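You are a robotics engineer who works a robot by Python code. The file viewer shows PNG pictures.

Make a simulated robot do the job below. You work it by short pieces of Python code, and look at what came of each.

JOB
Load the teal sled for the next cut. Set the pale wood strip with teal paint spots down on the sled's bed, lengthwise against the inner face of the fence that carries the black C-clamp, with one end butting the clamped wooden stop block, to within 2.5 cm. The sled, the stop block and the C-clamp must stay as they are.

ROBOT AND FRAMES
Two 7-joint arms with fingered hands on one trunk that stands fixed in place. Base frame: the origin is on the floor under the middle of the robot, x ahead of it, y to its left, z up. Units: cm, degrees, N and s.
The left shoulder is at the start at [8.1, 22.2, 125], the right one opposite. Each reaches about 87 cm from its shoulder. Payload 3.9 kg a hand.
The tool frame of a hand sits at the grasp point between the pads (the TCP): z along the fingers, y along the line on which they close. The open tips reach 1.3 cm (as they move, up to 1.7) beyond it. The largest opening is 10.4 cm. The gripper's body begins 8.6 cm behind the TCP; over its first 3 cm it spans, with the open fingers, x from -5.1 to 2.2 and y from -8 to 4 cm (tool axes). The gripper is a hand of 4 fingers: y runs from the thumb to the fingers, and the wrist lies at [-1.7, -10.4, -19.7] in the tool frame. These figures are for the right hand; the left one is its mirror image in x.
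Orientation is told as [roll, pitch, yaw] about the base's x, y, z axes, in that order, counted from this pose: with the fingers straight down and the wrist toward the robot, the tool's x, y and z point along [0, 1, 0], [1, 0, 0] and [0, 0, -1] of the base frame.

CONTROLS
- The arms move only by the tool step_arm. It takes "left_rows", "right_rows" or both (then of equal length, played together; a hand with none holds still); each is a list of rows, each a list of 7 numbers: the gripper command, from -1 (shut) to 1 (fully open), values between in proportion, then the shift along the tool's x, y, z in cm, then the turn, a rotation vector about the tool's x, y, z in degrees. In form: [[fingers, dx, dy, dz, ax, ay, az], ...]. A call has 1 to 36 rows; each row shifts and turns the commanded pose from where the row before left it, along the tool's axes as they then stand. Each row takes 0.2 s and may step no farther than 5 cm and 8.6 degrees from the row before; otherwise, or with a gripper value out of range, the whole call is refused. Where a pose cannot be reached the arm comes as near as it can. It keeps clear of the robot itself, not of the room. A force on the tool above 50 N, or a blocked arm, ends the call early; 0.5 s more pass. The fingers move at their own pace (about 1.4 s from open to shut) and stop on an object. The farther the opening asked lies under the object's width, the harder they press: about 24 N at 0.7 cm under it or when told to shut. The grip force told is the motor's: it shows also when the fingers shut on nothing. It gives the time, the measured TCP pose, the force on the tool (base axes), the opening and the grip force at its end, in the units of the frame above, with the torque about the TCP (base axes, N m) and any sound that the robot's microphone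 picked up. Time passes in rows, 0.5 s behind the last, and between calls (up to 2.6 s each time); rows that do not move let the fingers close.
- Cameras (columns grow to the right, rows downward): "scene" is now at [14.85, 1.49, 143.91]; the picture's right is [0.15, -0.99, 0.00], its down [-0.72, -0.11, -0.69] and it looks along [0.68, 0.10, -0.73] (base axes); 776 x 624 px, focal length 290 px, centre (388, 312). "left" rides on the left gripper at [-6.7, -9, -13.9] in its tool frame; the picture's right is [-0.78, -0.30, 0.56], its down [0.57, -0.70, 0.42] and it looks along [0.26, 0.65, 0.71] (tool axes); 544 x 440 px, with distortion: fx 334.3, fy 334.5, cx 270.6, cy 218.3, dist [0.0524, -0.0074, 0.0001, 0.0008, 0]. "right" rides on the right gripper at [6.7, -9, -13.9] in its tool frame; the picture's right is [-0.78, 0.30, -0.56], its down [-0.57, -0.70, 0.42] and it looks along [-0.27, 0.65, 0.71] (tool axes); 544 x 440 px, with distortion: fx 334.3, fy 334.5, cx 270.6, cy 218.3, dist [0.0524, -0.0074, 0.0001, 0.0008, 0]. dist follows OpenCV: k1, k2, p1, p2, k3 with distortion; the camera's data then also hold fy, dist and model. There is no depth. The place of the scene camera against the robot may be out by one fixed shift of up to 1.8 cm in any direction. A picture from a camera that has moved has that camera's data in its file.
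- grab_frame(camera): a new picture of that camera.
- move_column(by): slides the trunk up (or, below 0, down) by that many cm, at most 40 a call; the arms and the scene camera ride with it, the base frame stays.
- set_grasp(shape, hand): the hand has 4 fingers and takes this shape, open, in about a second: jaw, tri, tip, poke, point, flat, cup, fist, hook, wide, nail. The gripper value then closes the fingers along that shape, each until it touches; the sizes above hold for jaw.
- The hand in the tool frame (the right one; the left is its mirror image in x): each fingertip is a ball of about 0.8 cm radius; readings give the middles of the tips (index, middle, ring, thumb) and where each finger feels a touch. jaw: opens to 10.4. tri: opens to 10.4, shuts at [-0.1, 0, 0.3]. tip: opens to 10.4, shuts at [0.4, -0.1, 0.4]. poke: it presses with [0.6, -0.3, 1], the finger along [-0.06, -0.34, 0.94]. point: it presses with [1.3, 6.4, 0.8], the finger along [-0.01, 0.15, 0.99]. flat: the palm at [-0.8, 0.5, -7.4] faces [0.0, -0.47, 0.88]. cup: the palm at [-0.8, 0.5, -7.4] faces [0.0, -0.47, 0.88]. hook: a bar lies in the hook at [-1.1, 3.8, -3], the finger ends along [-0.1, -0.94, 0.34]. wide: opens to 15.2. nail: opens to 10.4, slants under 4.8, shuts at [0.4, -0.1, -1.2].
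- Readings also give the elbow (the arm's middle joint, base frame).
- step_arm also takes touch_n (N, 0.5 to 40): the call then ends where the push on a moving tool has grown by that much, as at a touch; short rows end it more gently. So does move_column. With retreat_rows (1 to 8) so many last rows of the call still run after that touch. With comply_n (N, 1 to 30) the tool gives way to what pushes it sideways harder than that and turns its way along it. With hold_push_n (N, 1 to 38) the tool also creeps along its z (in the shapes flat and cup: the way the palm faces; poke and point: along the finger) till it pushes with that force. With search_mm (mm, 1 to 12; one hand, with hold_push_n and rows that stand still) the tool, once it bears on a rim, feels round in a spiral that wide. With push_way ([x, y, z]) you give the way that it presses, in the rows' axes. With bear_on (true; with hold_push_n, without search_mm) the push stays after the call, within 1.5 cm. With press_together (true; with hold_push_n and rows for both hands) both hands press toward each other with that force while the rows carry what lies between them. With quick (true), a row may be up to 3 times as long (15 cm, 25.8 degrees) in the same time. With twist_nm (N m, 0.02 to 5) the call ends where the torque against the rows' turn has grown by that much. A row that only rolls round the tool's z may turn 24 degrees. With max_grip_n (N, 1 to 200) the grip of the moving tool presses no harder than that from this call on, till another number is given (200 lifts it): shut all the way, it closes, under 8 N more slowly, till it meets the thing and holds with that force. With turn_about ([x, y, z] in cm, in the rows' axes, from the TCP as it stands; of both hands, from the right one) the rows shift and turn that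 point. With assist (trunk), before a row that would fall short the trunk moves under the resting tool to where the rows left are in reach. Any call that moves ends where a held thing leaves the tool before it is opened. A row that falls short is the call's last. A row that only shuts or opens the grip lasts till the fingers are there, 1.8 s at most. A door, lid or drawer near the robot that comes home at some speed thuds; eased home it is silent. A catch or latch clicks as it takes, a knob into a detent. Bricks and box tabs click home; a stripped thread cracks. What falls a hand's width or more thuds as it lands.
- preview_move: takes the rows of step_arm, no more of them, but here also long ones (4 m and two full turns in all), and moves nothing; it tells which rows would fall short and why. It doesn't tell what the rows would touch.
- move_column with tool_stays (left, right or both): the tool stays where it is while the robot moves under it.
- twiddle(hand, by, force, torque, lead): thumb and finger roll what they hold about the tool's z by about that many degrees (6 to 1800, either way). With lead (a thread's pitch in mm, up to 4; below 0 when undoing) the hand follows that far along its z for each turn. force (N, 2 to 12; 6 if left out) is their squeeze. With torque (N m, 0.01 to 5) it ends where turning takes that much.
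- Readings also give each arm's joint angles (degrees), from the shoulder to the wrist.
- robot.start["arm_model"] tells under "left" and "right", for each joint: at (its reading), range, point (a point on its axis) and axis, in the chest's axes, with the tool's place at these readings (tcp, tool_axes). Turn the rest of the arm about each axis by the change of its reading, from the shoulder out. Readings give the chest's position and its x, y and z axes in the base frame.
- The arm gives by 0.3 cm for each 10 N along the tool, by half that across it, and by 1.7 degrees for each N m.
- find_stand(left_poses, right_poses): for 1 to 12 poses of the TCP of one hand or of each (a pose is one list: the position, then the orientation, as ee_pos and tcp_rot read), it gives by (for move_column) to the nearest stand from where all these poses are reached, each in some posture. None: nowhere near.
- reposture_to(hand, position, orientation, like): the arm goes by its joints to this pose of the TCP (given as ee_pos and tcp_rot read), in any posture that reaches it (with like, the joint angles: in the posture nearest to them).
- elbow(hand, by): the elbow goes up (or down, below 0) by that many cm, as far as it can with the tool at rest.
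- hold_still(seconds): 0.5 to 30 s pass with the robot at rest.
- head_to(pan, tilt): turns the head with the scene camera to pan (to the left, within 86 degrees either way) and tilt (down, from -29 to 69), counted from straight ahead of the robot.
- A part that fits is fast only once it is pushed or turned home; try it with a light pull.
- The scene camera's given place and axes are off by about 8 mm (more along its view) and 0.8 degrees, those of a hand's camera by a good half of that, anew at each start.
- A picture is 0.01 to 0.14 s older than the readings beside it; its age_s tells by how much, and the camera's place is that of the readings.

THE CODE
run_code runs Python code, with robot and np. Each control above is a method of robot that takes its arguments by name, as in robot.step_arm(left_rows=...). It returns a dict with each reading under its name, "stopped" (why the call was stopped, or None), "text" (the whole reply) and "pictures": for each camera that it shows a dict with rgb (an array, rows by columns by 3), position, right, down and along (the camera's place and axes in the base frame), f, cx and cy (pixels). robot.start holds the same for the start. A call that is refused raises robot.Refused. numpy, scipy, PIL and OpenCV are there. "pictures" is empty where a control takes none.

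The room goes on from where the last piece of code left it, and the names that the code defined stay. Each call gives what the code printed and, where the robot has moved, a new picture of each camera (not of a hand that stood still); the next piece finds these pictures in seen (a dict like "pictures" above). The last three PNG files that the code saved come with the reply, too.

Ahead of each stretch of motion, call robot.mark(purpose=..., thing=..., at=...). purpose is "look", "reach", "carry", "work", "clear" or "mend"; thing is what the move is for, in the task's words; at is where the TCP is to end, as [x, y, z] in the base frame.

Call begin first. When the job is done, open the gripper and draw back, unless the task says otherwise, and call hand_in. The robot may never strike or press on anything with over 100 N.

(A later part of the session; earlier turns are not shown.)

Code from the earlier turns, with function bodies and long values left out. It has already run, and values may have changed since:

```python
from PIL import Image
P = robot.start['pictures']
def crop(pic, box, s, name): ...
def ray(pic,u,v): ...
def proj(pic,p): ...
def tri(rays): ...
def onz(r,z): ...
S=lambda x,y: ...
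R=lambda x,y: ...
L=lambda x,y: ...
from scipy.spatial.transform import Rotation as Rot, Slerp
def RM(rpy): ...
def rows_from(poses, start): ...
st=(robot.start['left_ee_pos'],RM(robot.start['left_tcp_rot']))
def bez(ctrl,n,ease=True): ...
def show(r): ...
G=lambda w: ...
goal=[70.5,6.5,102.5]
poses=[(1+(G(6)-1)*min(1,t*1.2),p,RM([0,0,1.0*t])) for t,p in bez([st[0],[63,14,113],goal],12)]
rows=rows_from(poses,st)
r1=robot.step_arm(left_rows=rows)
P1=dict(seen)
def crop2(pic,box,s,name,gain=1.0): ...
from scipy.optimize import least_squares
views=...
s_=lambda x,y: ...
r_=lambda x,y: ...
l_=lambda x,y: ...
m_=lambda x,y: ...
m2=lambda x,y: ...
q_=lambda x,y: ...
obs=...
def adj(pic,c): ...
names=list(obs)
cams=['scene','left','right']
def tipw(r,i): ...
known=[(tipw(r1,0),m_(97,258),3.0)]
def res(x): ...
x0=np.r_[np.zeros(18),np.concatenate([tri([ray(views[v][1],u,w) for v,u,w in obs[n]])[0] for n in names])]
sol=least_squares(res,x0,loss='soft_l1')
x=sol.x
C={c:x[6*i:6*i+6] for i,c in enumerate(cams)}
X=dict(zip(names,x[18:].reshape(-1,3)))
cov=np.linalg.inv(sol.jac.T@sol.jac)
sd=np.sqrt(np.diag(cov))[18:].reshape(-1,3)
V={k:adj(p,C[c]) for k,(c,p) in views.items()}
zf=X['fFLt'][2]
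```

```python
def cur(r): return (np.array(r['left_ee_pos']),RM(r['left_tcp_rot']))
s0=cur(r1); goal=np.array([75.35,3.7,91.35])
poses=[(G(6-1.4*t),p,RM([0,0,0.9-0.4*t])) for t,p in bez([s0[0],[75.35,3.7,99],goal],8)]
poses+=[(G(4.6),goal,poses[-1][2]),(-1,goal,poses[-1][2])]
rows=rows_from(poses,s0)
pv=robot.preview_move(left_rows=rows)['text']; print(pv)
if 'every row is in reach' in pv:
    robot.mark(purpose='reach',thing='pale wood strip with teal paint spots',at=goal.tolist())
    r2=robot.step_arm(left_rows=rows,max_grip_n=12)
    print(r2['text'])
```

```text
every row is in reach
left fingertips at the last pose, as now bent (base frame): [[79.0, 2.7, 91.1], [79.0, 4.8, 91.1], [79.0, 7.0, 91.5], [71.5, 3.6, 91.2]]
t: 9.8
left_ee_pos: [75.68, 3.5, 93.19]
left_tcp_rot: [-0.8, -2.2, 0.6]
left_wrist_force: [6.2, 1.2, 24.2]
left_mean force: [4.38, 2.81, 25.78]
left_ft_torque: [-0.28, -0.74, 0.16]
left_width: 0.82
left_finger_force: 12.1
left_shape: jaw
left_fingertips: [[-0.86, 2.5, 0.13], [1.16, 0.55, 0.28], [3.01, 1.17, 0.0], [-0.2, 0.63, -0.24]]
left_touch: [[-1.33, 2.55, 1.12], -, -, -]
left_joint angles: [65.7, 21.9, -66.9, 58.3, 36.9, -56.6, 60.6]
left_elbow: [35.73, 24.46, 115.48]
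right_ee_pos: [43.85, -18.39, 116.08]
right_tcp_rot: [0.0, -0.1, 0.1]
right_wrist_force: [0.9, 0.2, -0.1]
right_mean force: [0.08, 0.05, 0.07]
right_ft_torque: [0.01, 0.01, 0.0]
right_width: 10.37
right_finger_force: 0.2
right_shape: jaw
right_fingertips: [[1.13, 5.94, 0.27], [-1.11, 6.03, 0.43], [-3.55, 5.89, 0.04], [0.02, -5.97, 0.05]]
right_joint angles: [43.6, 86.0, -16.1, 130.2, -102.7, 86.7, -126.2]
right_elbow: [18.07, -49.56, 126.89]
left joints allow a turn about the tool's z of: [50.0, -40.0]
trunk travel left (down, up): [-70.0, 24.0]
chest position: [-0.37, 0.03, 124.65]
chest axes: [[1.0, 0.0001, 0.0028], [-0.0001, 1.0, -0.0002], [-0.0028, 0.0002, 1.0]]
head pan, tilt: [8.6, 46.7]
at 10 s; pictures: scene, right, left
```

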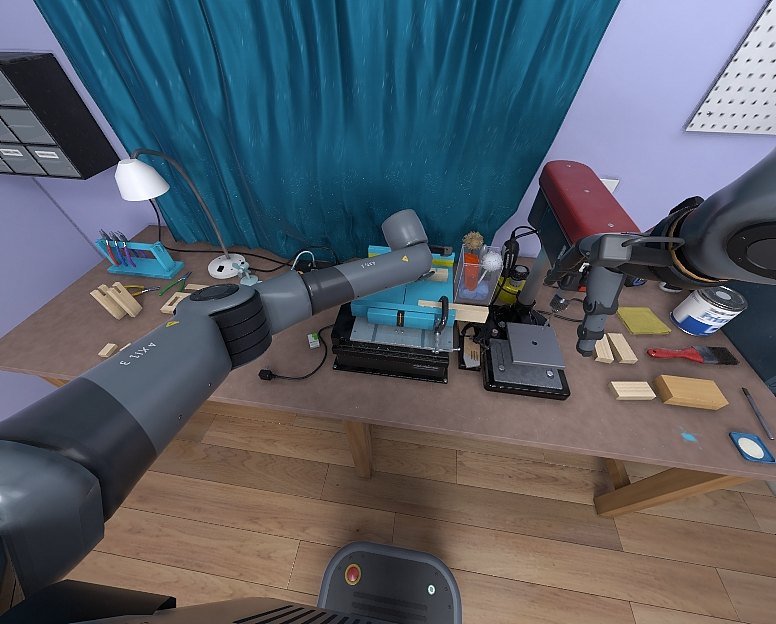

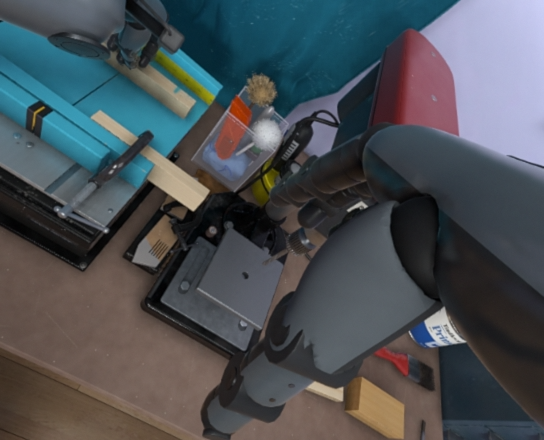

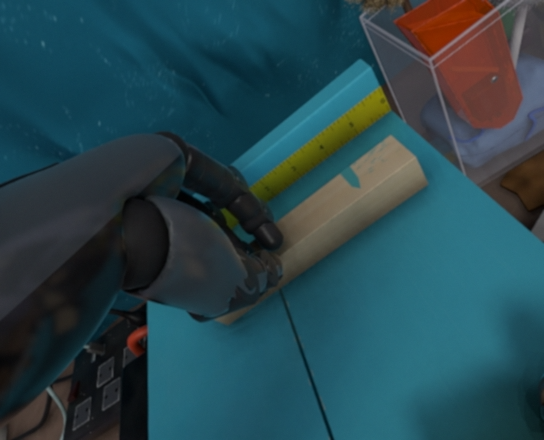

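```python
P2=dict(seen)
print(r2['stopped'])
crop2(P2['left'],(150,90,450,350),4,'a.png',1.6)
crop2(P2['right'],(0,0,240,220),5,'b.png',1.1)
crop2(P2['scene'],(320,200,520,370),6,'c.png',1.0)
print([tipw(r2,i).round(2) for i in range(4)])
print(np.array(rows).round(2))
```

```text
None
[array([78.19,  2.66, 93.17]), array([76.23,  4.66, 92.92]), array([76.82,  6.52, 93.19]), array([76.3 ,  3.31, 93.46])]
[[ 0.13 -0.48  0.78  0.57 -0.1   0.    0.03]
 [ 0.1  -0.61  0.99  0.91  0.    0.    0.05]
 [ 0.06 -0.61  1.    1.26  0.    0.    0.06]
 [ 0.02 -0.53  0.86  1.57  0.    0.    0.06]
 [-0.02 -0.39  0.63  1.78  0.    0.    0.06]
 [-0.06 -0.23  0.38  1.83  0.    0.    0.06]
 [-0.09 -0.1   0.17  1.67  0.    0.    0.05]
 [-0.12 -0.02  0.03  1.25  0.    0.    0.03]
 [-0.12  0.    0.    0.    0.    0.    0.  ]
 [-1.    0.    0.    0.    0.    0.    0.  ]]
at 10 s; pictures: a.png, b.png, c.png
```

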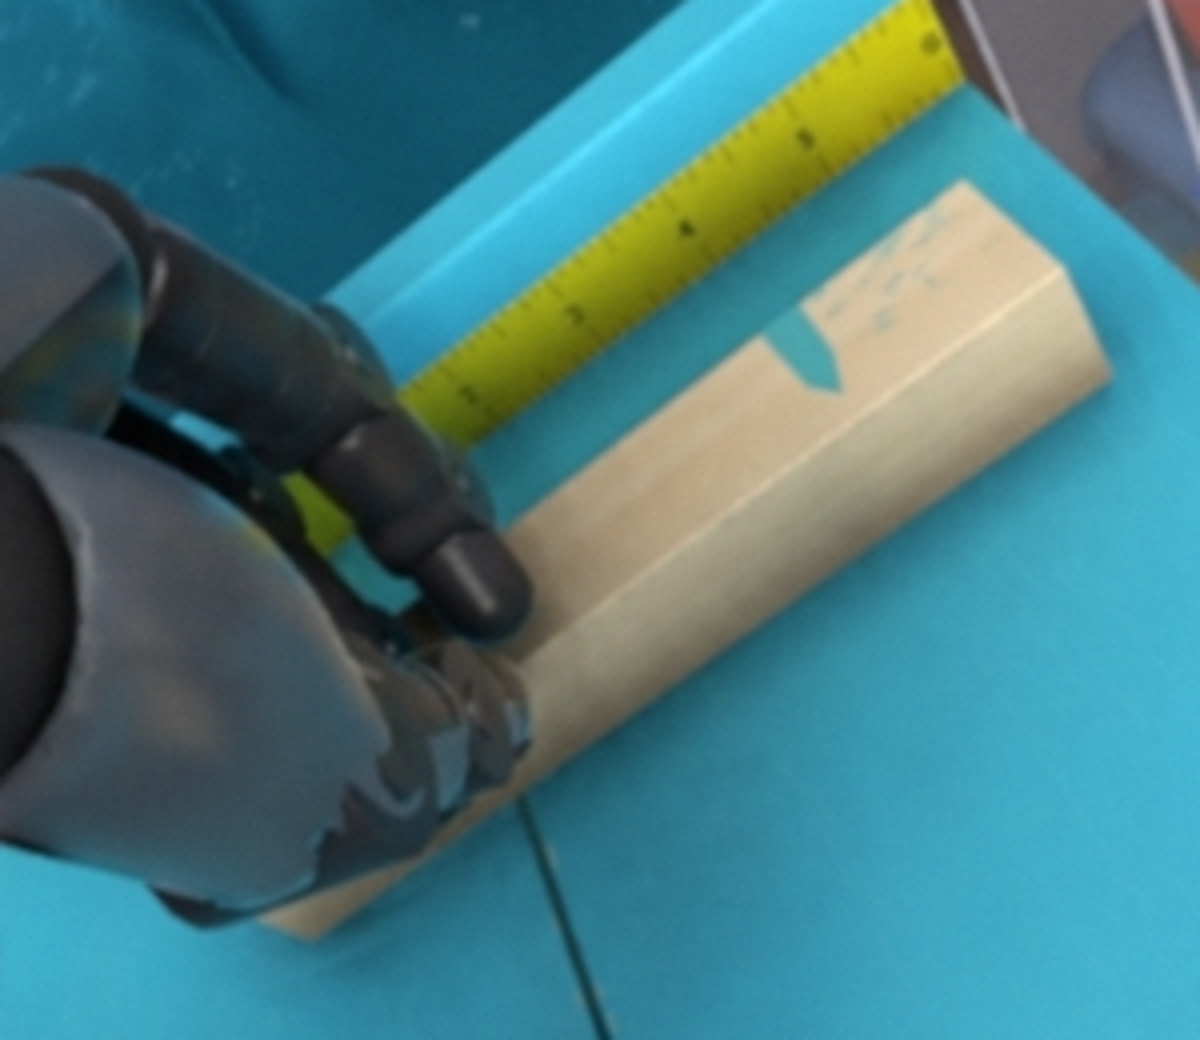

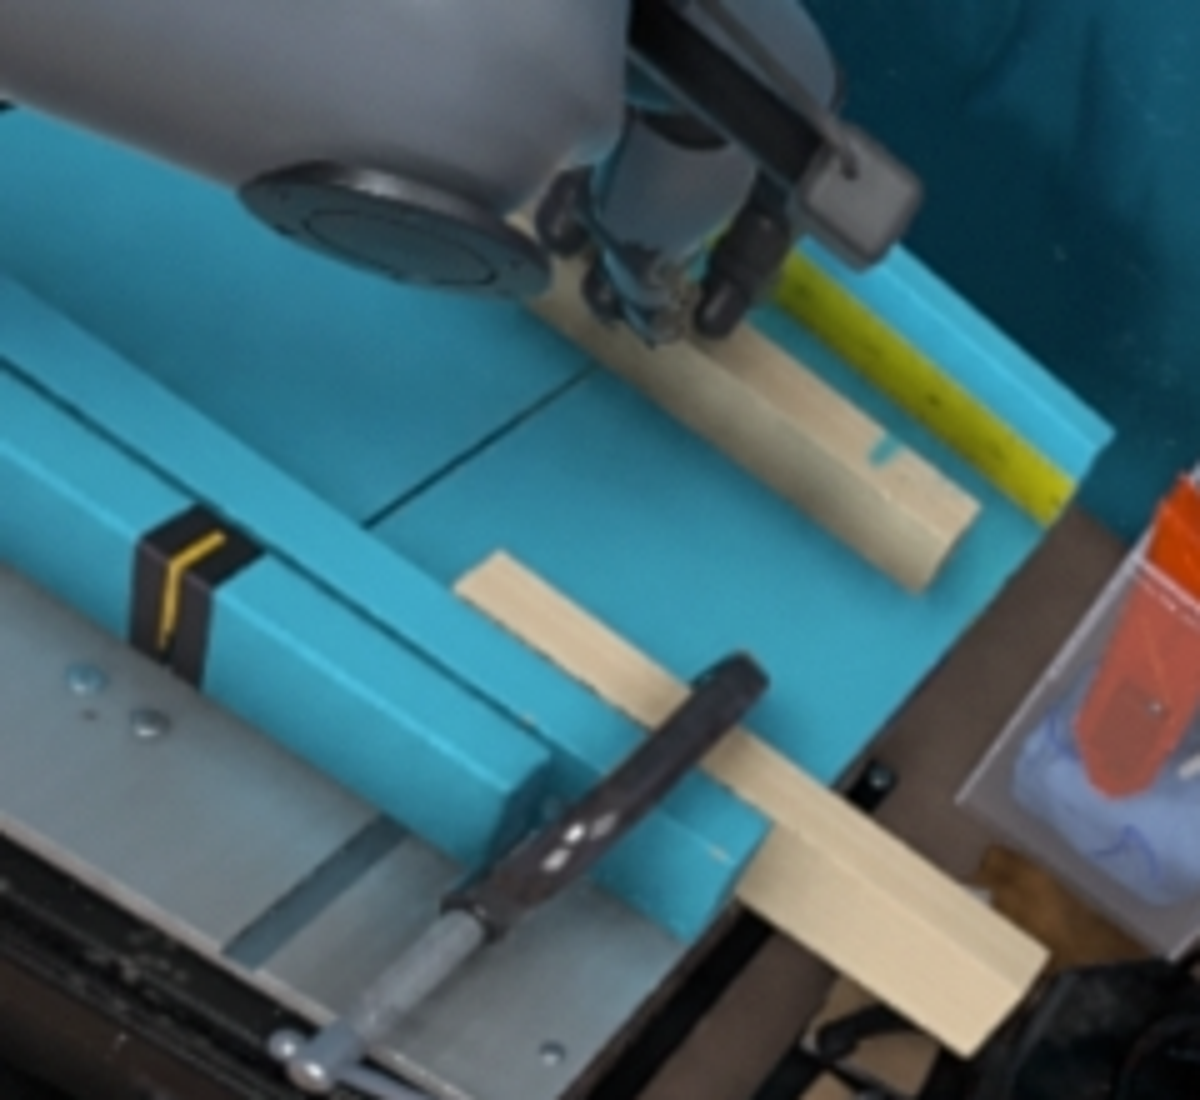

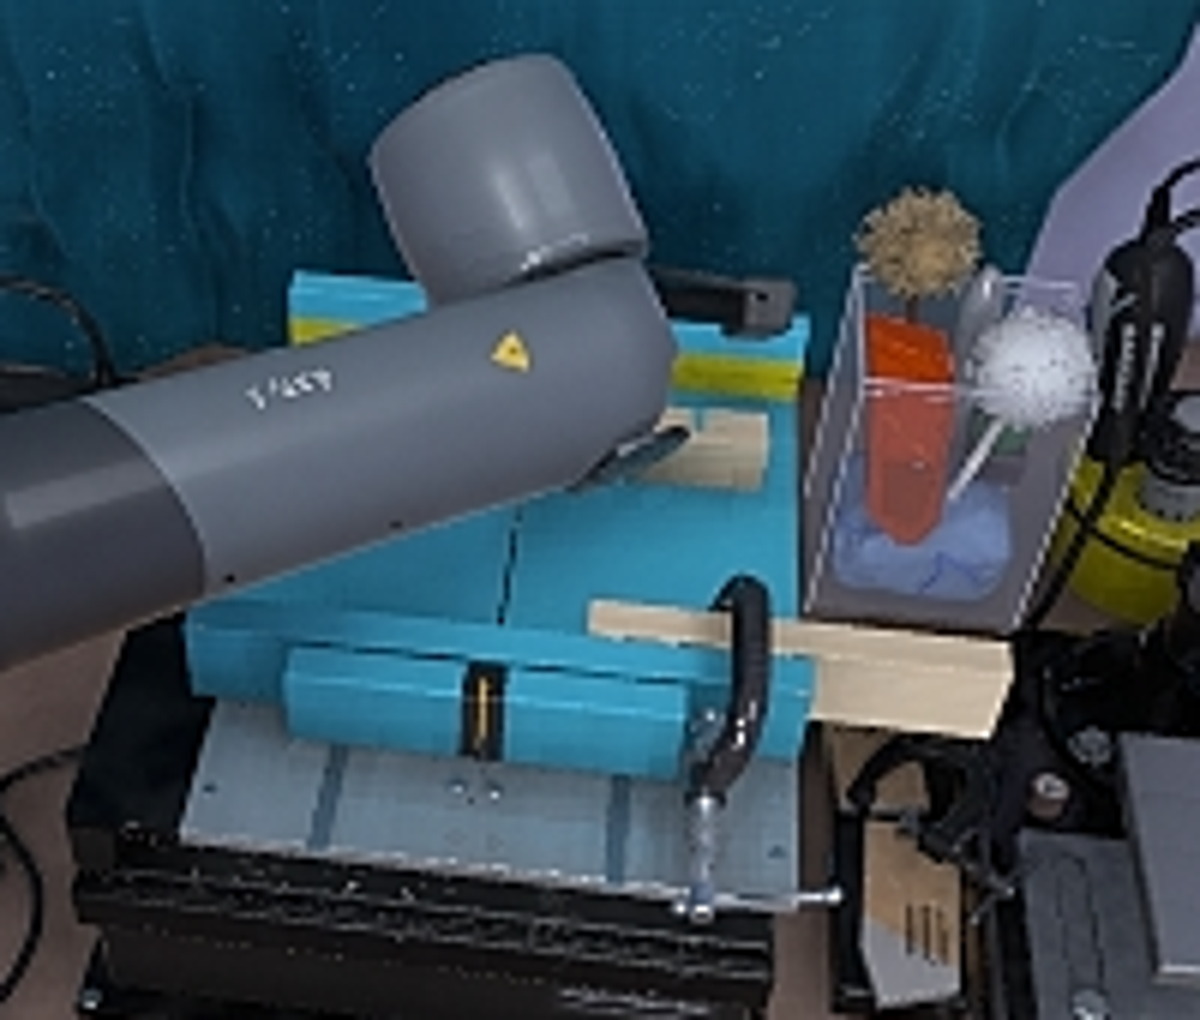

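```python
VL=adj(P2['left'],C['left']); VR=adj(P2['right'],C['right']); VS=adj(P2['scene'],C['scene'])
a_=lambda x,y: ray(VL,150+x/4-.5,90+y/4-.5)
b_=lambda x,y: ray(VR,x/5-.5,y/5-.5)
c_=lambda x,y: ray(VS,320+x/6-.5,200+y/6-.5)
for n,rs in {'sFRt':[a_(963,179),b_(980,508)],'sNRt':[a_(1062,268),b_(938,553)],'sNRb':[a_(1113,378),b_(922,594)],'spotR':[a_(841,393),b_(873,468)],'ffbR':[a_(967,82),b_(1047,530)]}.items():
    p,e=tri(rs); print(n,p.round(2),e,'on z',[onz(r,X[n][2]).round(2) for r in rs],'was',X[n].round(2))
print('sNLb',onz(a_(313,941),89.32).round(2))
print('stFLt',onz(b_(500,549),93.0).round(2),onz(c_(592,600),93).round(2),X['stFLt'].round(2))
print('fFRt',onz(b_(770,820),92.86).round(2),X['fFRt'].round(2))
```

```text
sFRt [81.03 -6.18 91.66] [0.09, 0.09] on z [array([80.7 , -6.09, 91.88]), array([80.89, -6.24, 91.88])] was [76.64 -4.09 91.88]
sNRt [78.6  -6.21 91.36] [0.12, 0.12] on z [array([78.32, -6.17, 91.87]), array([77.89, -6.24, 91.87])] was [74.2  -4.09 91.87]
sNRb [78.24 -6.27 89.53] [0.2, 0.2] on z [array([78.2 , -6.16, 89.32]), array([78.68, -6.36, 89.32])] was [74.23 -4.13 89.32]
spotR [78.65 -3.12 92.09] [0.16, 0.16] on z [array([78.67, -3.  , 91.89]), array([79.06, -3.17, 91.89])] was [74.84 -0.91 91.89]
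ffbR [85.61 -7.94 89.01] [0.12, 0.12] on z [array([85.12, -7.8 , 89.31]), array([85.42, -7.98, 89.31])] was [85.21 -7.83 89.31]
sNLb [77.46  9.3  89.32]
stFLt [66.29  1.09 93.  ] [66.11  1.07 93.  ] [66.18  1.11 93.  ]
fFRt [64.41 -7.87 92.86] [64.27 -7.8  92.86]
at 10 s; pictures: none, as the robot has not moved
```

```python
s0=cur(r2); p0=s0[0]
goal=np.array([79.0,1.65,96.8])
Rg=RM([0,-2.2,2.8])
poses=[(G(2.0),p0+[0,0,1.2],s0[1]),(G(3.4),p0+[0.1,0,2.6],s0[1]),(G(4.4),p0+[0.8,-0.45,3.5],RM([-0.6,-2.2,1.2])),(G(5.0),p0+[1.9,-1.05,3.8],RM([-0.3,-2.2,1.9])),(G(5.0),p0+[2.85,-1.6,3.75],RM([0,-2.2,2.5])),(G(5.0),goal,Rg)]
rows=rows_from(poses,s0)
pv=robot.preview_move(left_rows=rows+[[G(5),0,0,4,0,0,0]])['text']; print(pv)
if 'every row is in reach' in pv:
    robot.mark(purpose='mend',thing='pale wood strip with teal paint spots',at=goal.tolist())
    r3=robot.step_arm(left_rows=rows)
    print(r3['text'])
```

```text
every row is in reach
left fingertips at the last pose, as now bent (base frame): [[81.3, 1.0, 90.8], [79.3, 2.9, 90.7], [79.8, 4.8, 91.0], [79.4, 1.6, 91.2]]
t: 13.4
left_ee_pos: [78.76, 1.59, 94.94]
left_tcp_rot: [0.9, 0.1, 2.5]
left_wrist_force: [-0.6, 0.1, 0.3]
left_ft_torque: [0.0, 0.01, -0.01]
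left_width: 4.9
left_finger_force: 0.0
left_shape: jaw
left_fingertips: [[-1.05, 3.34, 0.34], [1.16, 3.35, 0.37], [3.24, 3.31, -0.02], [-0.01, -3.41, 0.31]]
left_joint angles: [74.7, 9.5, -67.1, 35.5, 44.8, -55.4, 52.6]
left_elbow: [36.55, 17.34, 118.27]
right_ee_pos: [44.2, -18.47, 115.89]
right_tcp_rot: [0.0, 0.0, 0.1]
right_wrist_force: [0.1, 0.3, -0.5]
right_ft_torque: [0.01, -0.03, 0.0]
right_width: 10.37
right_finger_force: 0.1
right_shape: jaw
right_fingertips: [[1.13, 5.94, 0.27], [-1.11, 6.03, 0.43], [-3.55, 5.89, 0.04], [0.02, -5.97, 0.05]]
right_joint angles: [43.8, 85.9, -16.2, 130.1, -102.7, 86.8, -126.2]
right_elbow: [18.07, -49.56, 126.89]
left joints allow a turn about the tool's z of: [30.0, -10.0]
trunk travel left (down, up): [-70.0, 24.0]
chest position: [-0.02, -0.01, 124.65]
chest axes: [[1.0, -0.0001, 0.0], [0.0001, 1.0, 0.0003], [0.0, -0.0003, 1.0]]
head pan, tilt: [8.6, 46.7]
at 13 s; pictures: scene, right, left
```

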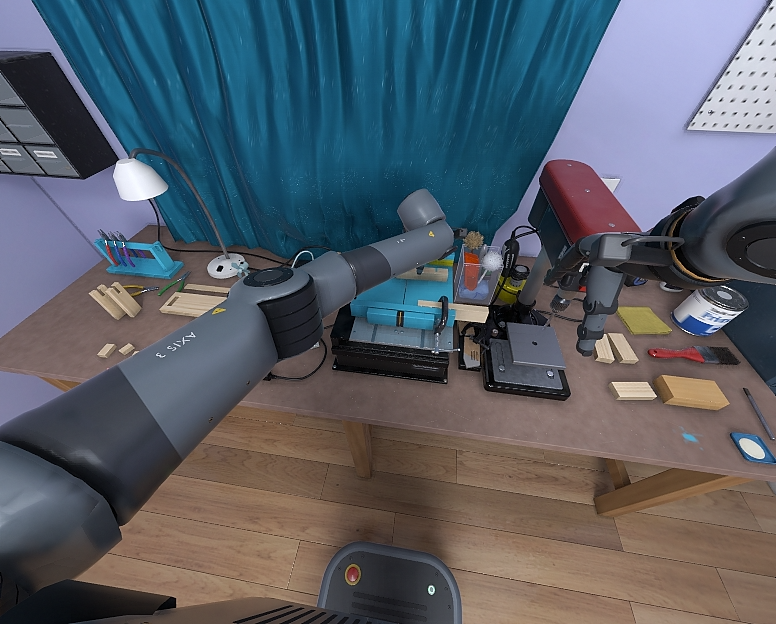

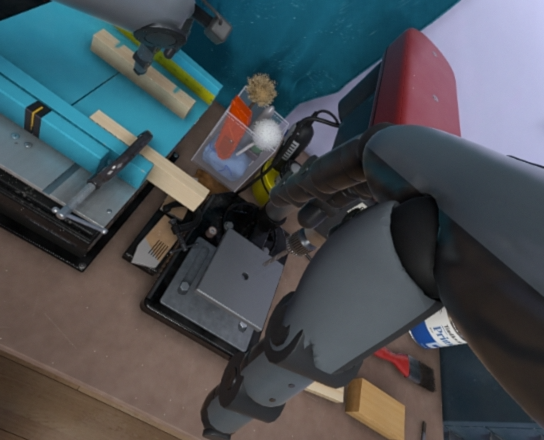

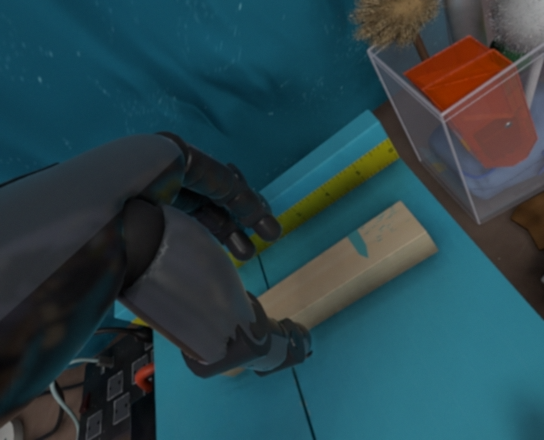

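```python
P3=dict(seen)
def draw(pic,cam,boxes,box,s,name,gain=1.4,pts=[]):
    from PIL import ImageDraw
    Vv=adj(pic,C[cam])
    a=np.clip(np.asarray(pic['rgb']).astype(float)*gain,0,255).astype(np.uint8)
    im=Image.fromarray(a).crop(box); im=im.resize((im.width*s,im.height*s),Image.BICUBIC); d=ImageDraw.Draw(im)
    f=lambda p: tuple((proj(Vv,p)+.5-box[:2])*s)
    for poly,col in boxes:
        for p,q in zip(poly[:-1],poly[1:]):
            d.line([f(np.array(p)*(1-t)+np.array(q)*t) for t in np.linspace(0,1,8)],fill=col,width=1)
    for p in pts:
        u,v=f(p); d.ellipse([u-4,v-4,u+4,v+4],outline='lime')
    im.save(name)
def stripbox(cx,cy,yaw,z0=89.32):
    c,s=np.cos(np.radians(yaw)),np.sin(np.radians(yaw))
    k=lambda a,b,z:[cx+a*1.2*c-b*7.85*s,cy+a*1.2*s+b*7.85*c,z]
    z1=z0+2.56
    return [([k(1,1,z1),k(-1,1,z1),k(-1,-1,z1),k(1,-1,z1),k(1,1,z1)],'red'),([k(-1,1,z1),k(-1,1,z0),k(-1,-1,z0),k(-1,-1,z1)],'red')]
fence=[([[64.15,17.22,92.86],[64.35,1.12,92.86],[64.35,-7.8,92.86]],'yellow'),([[64.33,1.12,93],[66.18,1.11,93],[66.2,-5,93]],'yellow'),([X['ffbL'],X['ffbR']],'yellow')]
B=stripbox(79.3,1.6,2.8)+fence
draw(P3['left'],'left',B,(170,130,470,400),4,'a.png',1.5,[tipw(r3,i) for i in range(4)])
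draw(P3['right'],'right',B,(0,0,240,200),5,'b.png',1.1,[tipw(r3,i) for i in range(4)])
```

```text
at 13 s; pictures: a.png, b.png
```

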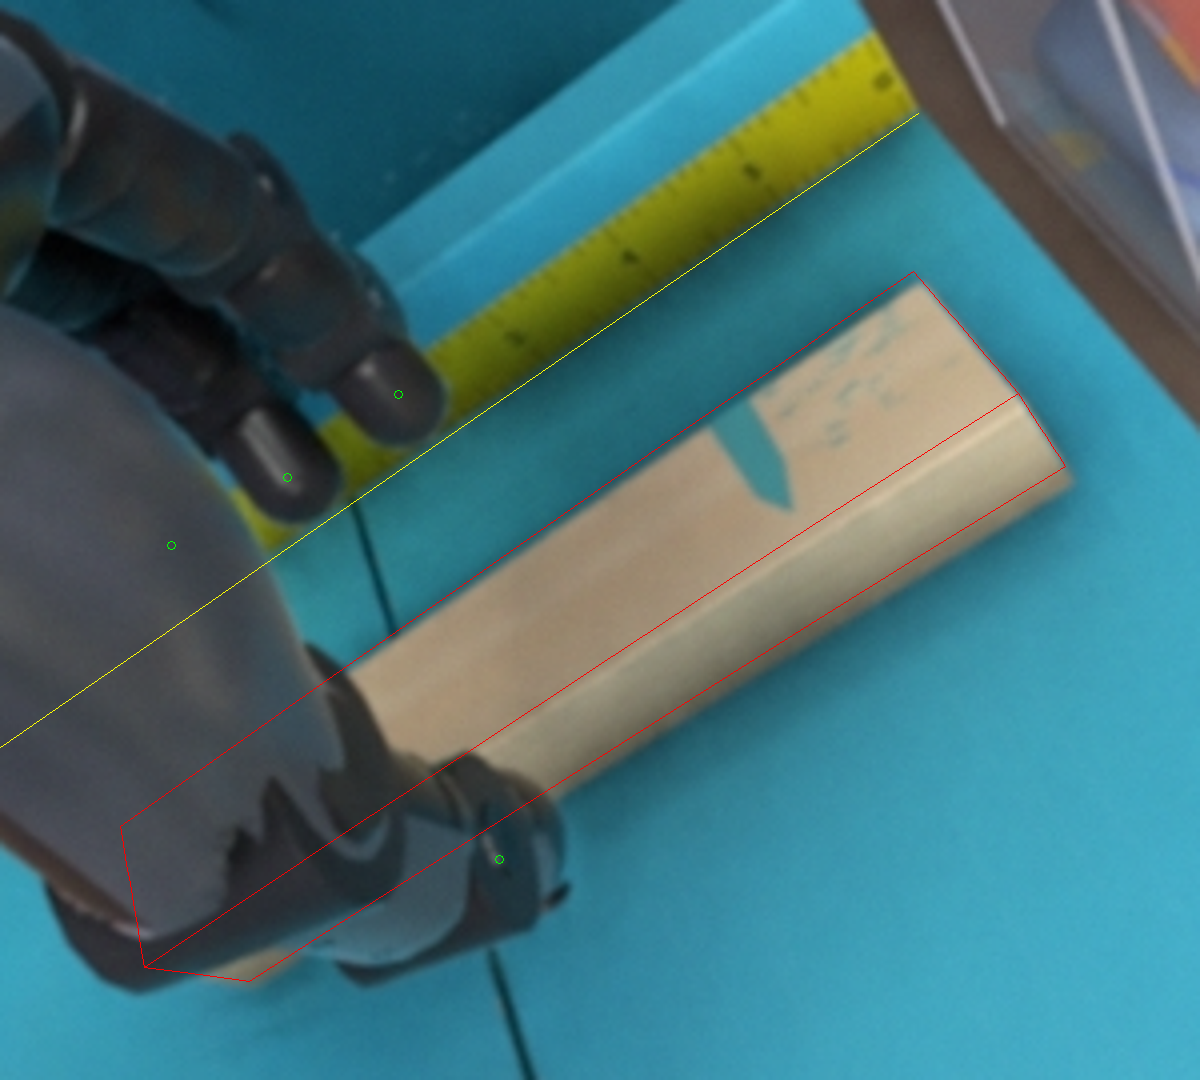

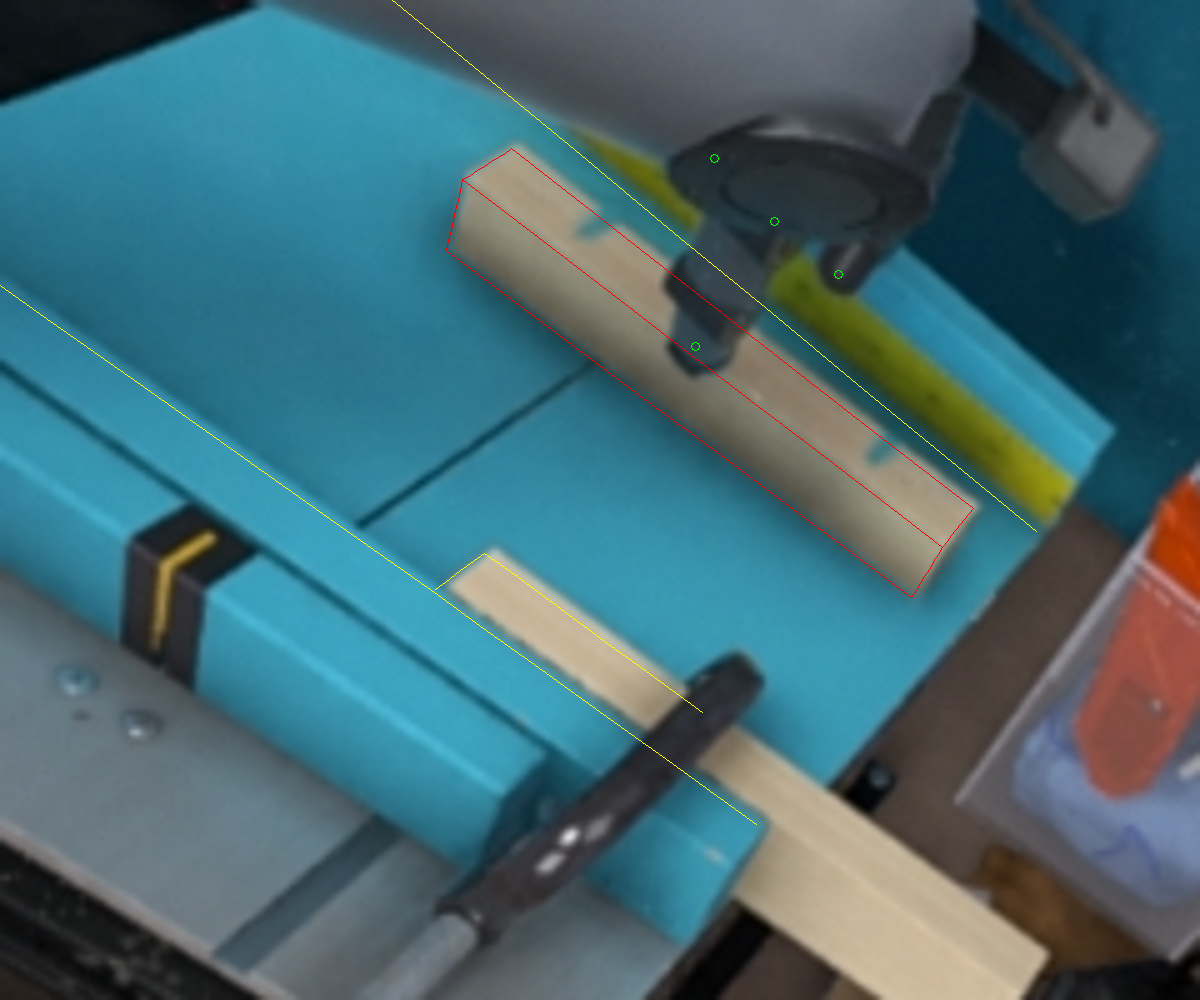

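```python
s0=cur(r3); goal=np.array([79.05,1.6,91.4]); Rg=RM([0,0,2.4])
sl=Slerp([0,1],Rot.from_matrix([s0[1],Rg]))
poses=[(G(5.0),s0[0]+(goal-s0[0])*[min(1,2*t),min(1,2*t),t],sl(t).as_matrix()) for t in np.linspace(0,1,8)[1:]]
poses+=[(G(5.0),goal,Rg),(-1,goal,Rg)]
rows=rows_from(poses,s0)
pv=robot.preview_move(left_rows=rows)['text']; print(pv)
if 'every row is in reach' in pv:
    robot.mark(purpose='reach',thing='pale wood strip with teal paint spots',at=goal.tolist())
    r4=robot.step_arm(left_rows=rows,max_grip_n=12,touch_n=8)
    print(r4['text'])
```

```text
every row is in reach
left fingertips at the last pose, as now bent (base frame): [[82.3, 0.9, 91.0], [82.2, 3.0, 91.0], [82.1, 5.1, 91.4], [75.6, 1.6, 91.1]]
t: 17.1
left_ee_pos: [78.93, 1.85, 91.38]
left_tcp_rot: [-0.2, 0.0, 2.6]
left_wrist_force: [0.1, 0.5, -0.6]
left_mean force: [0.07, -0.17, -0.08]
left_ft_torque: [-0.01, -0.02, -0.02]
left_width: 1.87
left_finger_force: 12.1
left_shape: jaw
left_fingertips: [[-0.83, 1.48, 0.47], [1.12, 1.61, 0.44], [3.0, 1.4, 0.15], [-0.01, -2.11, 0.32]]
left_touch: [[-0.8, 0.97, 0.46], [1.04, 0.84, 0.36], [3.15, 0.86, 0.15], [-0.02, -1.55, 0.3]]
left_joint angles: [76.6, 1.1, -74.4, 18.5, 54.6, -45.8, 48.3]
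left_elbow: [35.53, 13.3, 117.67]
right_ee_pos: [44.21, -18.46, 115.86]
right_tcp_rot: [0.0, 0.0, 0.1]
right_wrist_force: [-0.1, -0.1, 0.7]
right_mean force: [-0.12, 0.02, 0.12]
right_ft_torque: [0.01, -0.01, 0.0]
right_width: 10.37
right_finger_force: 0.1
right_shape: jaw
right_fingertips: [[1.13, 5.94, 0.27], [-1.11, 6.03, 0.43], [-3.55, 5.89, 0.04], [0.02, -5.97, 0.05]]
right_joint angles: [43.7, 85.9, -16.1, 130.1, -102.7, 86.7, -126.2]
right_elbow: [18.07, -49.56, 126.89]
left joints allow a turn about the tool's z of: [20.0, 0.0]
trunk travel left (down, up): [-70.0, 24.0]
chest position: [-0.01, 0.01, 124.65]
chest axes: [[1.0, 0.0, -0.0001], [0.0, 1.0, 0.0002], [0.0001, -0.0002, 1.0]]
head pan, tilt: [8.6, 46.7]
at 17 s; pictures: scene, left
```

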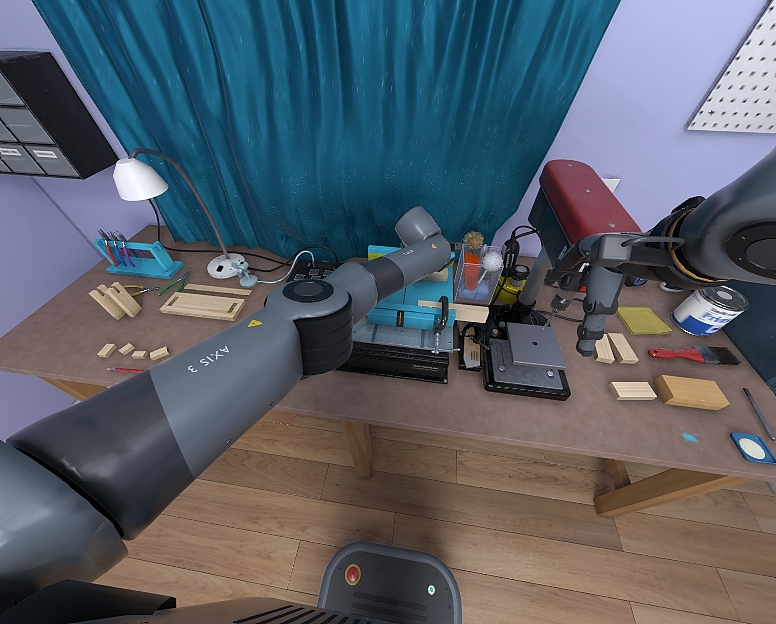

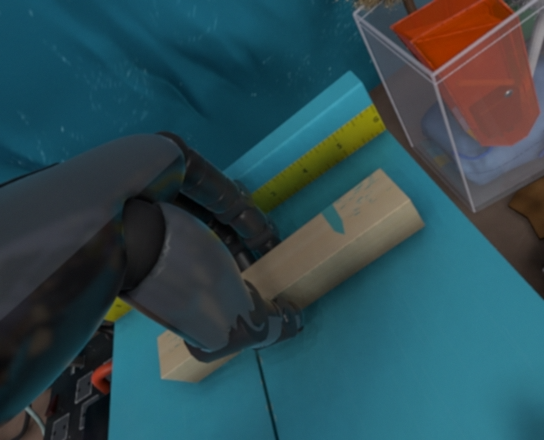

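```python
P4=dict(seen)
draw(P4['left'],'left',stripbox(78.6,1.6,3.0),(140,140,440,400),4,'a.png',1.6,[tipw(r4,i) for i in range(4)])
```

```text
at 17 s; pictures: a.png
```

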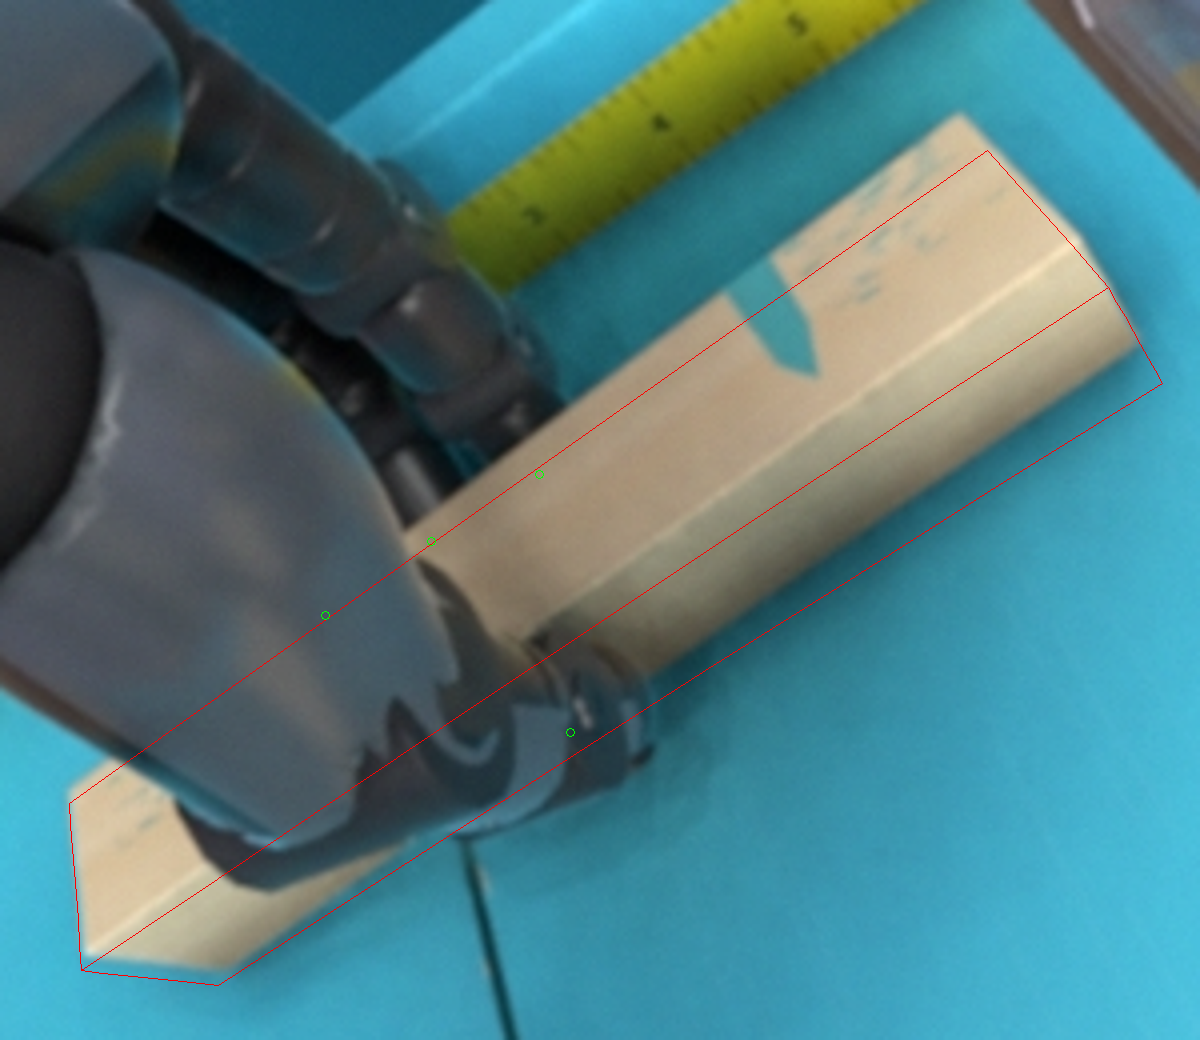

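```python
VL=adj(P4['left'],C['left']); a_=lambda x,y: ray(VL,140+x/4-.5,140+y/4-.5)
p4,R4=cur(r4)
cs={'FRt':(963,111,91.88),'NRt':(1080,236,91.88),'NRb':(1137,346,89.32),'FLt':(67,795,91.88),'NLt':(84,957,91.88),'NLb':(228,973,89.32)}
for n,(u,v,z) in cs.items():
    p=onz(a_(u,v),z); print(n,p.round(2),(R4.T@(p-p4)).round(2))
# box fit, full 6 dof
def boxc(q,n):
    a={'F':1,'N':-1}[n[0]]; b={'L':1,'R':-1}[n[1]]; c={'t':1,'b':-1}[n[2]]
    return q[:3]+Rot.from_euler('xyz',q[3:6],degrees=True).apply([a*1.2,b*7.85,c*1.28])
f=lambda q: np.concatenate([proj(VL,boxc(q,n))-[140+u/4-.5,140+v/4-.5] for n,(u,v,z) in cs.items()])
so=least_squares(f,[79,1.6,90.6,0,0,3]); print(so.x.round(2),so.fun.round(1), (R4.T@(so.x[:3]-p4)).round(2))
# thumb outline on the planes tool x = 0 and +-0.9
for uv in [(640,765),(620,787),(465,838),(270,890),(180,810),(590,715),(470,740)]:
    o,d=a_(*uv); o=R4.T@(o-p4); d=R4.T@d
    print(uv,[(o+d*(x-o[0])/d[0]).round(1) for x in (-0.9,0,0.9)])
```

```text
FRt [80.91 -6.23 91.88] [-8.16  1.61 -0.47]
NRt [78.54 -6.39 91.88] [-8.22 -0.77 -0.47]
NRb [78.4  -6.33 89.32] [-8.14 -0.9   2.09]
FLt [79.54  9.54 91.88] [ 7.65  0.95 -0.53]
NLt [77.15  9.33 91.88] [ 7.55 -1.44 -0.53]
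NLb [77.09  9.17 89.32] [ 7.4  -1.51  2.03]
[78.94  1.54 90.68 -0.54  0.55  4.6 ] [-0.7  0.7  0.1  0.8  0.8 -1.6  0.8 -0.3  0.3  0.  -1.4  0.2] [-0.31 -0.    0.7 ]
(640, 765) [array([-0.9, -3.1, -0.1]), array([-0. , -2.2,  2. ]), array([ 0.9, -1.2,  4.1])]
(620, 787) [array([-0.9, -3.5, -0.8]), array([ 0. , -2.7,  1.2]), array([ 0.9, -1.8,  3.2])]
(465, 838) [array([-0.9, -4.7, -4.2]), array([ 0. , -4. , -2.7]), array([ 0.9, -3.3, -1.2])]
(270, 890) [array([-0.9, -5.5, -6.8]), array([ 0. , -4.9, -5.7]), array([ 0.9, -4.3, -4.6])]
(180, 810) [array([-0.9, -5. , -7.5]), array([ 0. , -4.4, -6.6]), array([ 0.9, -3.7, -5.6])]
(590, 715) [array([-0.9, -2.7, -0.9]), array([ 0. , -1.7,  1.1]), array([ 0.9, -0.7,  3.1])]
(470, 740) [array([-0.9, -3.6, -3.7]), array([ 0. , -2.8, -2.1]), array([ 0.9, -1.9, -0.5])]
at 17 s; pictures: none, as the robot has not moved
```

```python
s0=cur(r4); goal=np.array([70.0,9.65,91.4]); Rg=RM([0,0,-1.8])
sl=Slerp([0,1],Rot.from_matrix([s0[1],Rg]))
path=bez([s0[0],s0[0]+[-0.3,0.3,3.6],goal+[0,0,3.6],goal],12)
poses=[(-1,p,sl(min(1,t*1.2)).as_matrix()) for t,p in path]
rows=rows_from(poses,s0)
pv=robot.preview_move(left_rows=rows)['text']; print(pv)
if 'every row is in reach' in pv:
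    robot.mark(purpose='carry',thing='pale wood strip with teal paint spots',at=goal.tolist())
    r5=robot.step_arm(left_rows=rows)
    print(r5['text'])
```

```text
every row is in reach
left fingertips at the last pose, as now bent (base frame): [[71.5, 8.7, 91.0], [71.7, 10.6, 91.0], [71.5, 12.6, 91.3], [67.9, 9.6, 91.1]]
t: 19.9
left_ee_pos: [70.01, 9.64, 91.3]
left_tcp_rot: [0.0, 0.1, -1.8]
left_wrist_force: [-0.5, 0.2, 0.2]
left_ft_torque: [-0.01, -0.02, -0.02]
left_width: 1.62
left_finger_force: 11.6
left_shape: jaw
left_fingertips: [[-0.83, 1.48, 0.47], [1.1, 1.56, 0.38], [3.0, 1.4, 0.15], [-0.01, -2.11, 0.32]]
left_touch: [[-0.82, 0.84, 0.41], [1.14, 1.0, 0.37], [2.98, 0.81, 0.15], [-0.05, -1.52, 0.31]]
left_joint angles: [46.0, 28.5, -47.9, 79.7, 25.0, -66.8, 50.0]
left_elbow: [30.54, 30.73, 108.46]
right_ee_pos: [44.22, -18.46, 115.85]
right_tcp_rot: [0.0, 0.0, 0.1]
right_wrist_force: [0.0, 0.1, 0.1]
right_ft_torque: [0.01, 0.0, 0.01]
right_width: 10.37
right_finger_force: 0.0
right_shape: jaw
right_fingertips: [[1.13, 5.94, 0.27], [-1.11, 6.03, 0.43], [-3.54, 5.99, -0.02], [0.02, -5.97, 0.05]]
right_joint angles: [43.6, 86.0, -16.2, 130.2, -102.8, 86.6, -126.2]
right_elbow: [18.07, -49.52, 127.11]
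left joints allow a turn about the tool's z of: [80.0, -80.0]
trunk travel left (down, up): [-70.0, 24.0]
chest position: [-0.01, -0.06, 124.75]
chest axes: [[1.0, 0.0, -0.0003], [0.0, 1.0, 0.0001], [0.0003, -0.0001, 1.0]]
head pan, tilt: [8.6, 46.7]
at 20 s; pictures: scene, left
```

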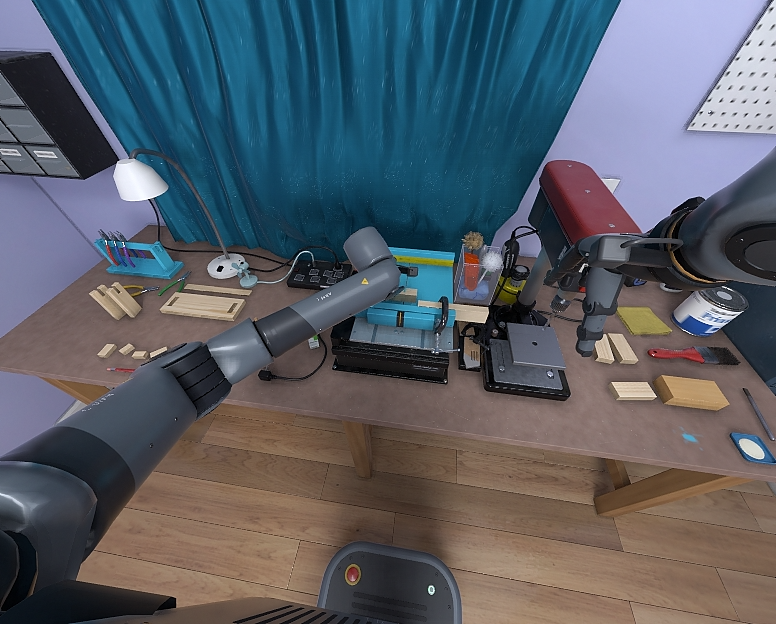

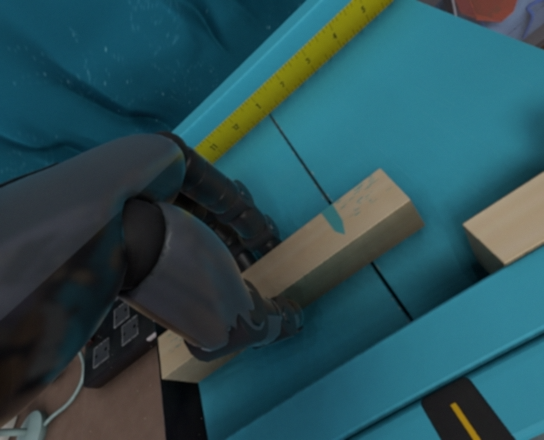

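```python
P5=dict(seen)
draw(P5['left'],'left',stripbox(70.0,9.35,0.4)+fence,(144,100,544,440),3,'a.png',1.7,[tipw(r5,i) for i in range(4)])
crop2(P5['left'],(344,150,544,340),6,'b.png',1.8)
```

```text
at 20 s; pictures: a.png, b.png
```

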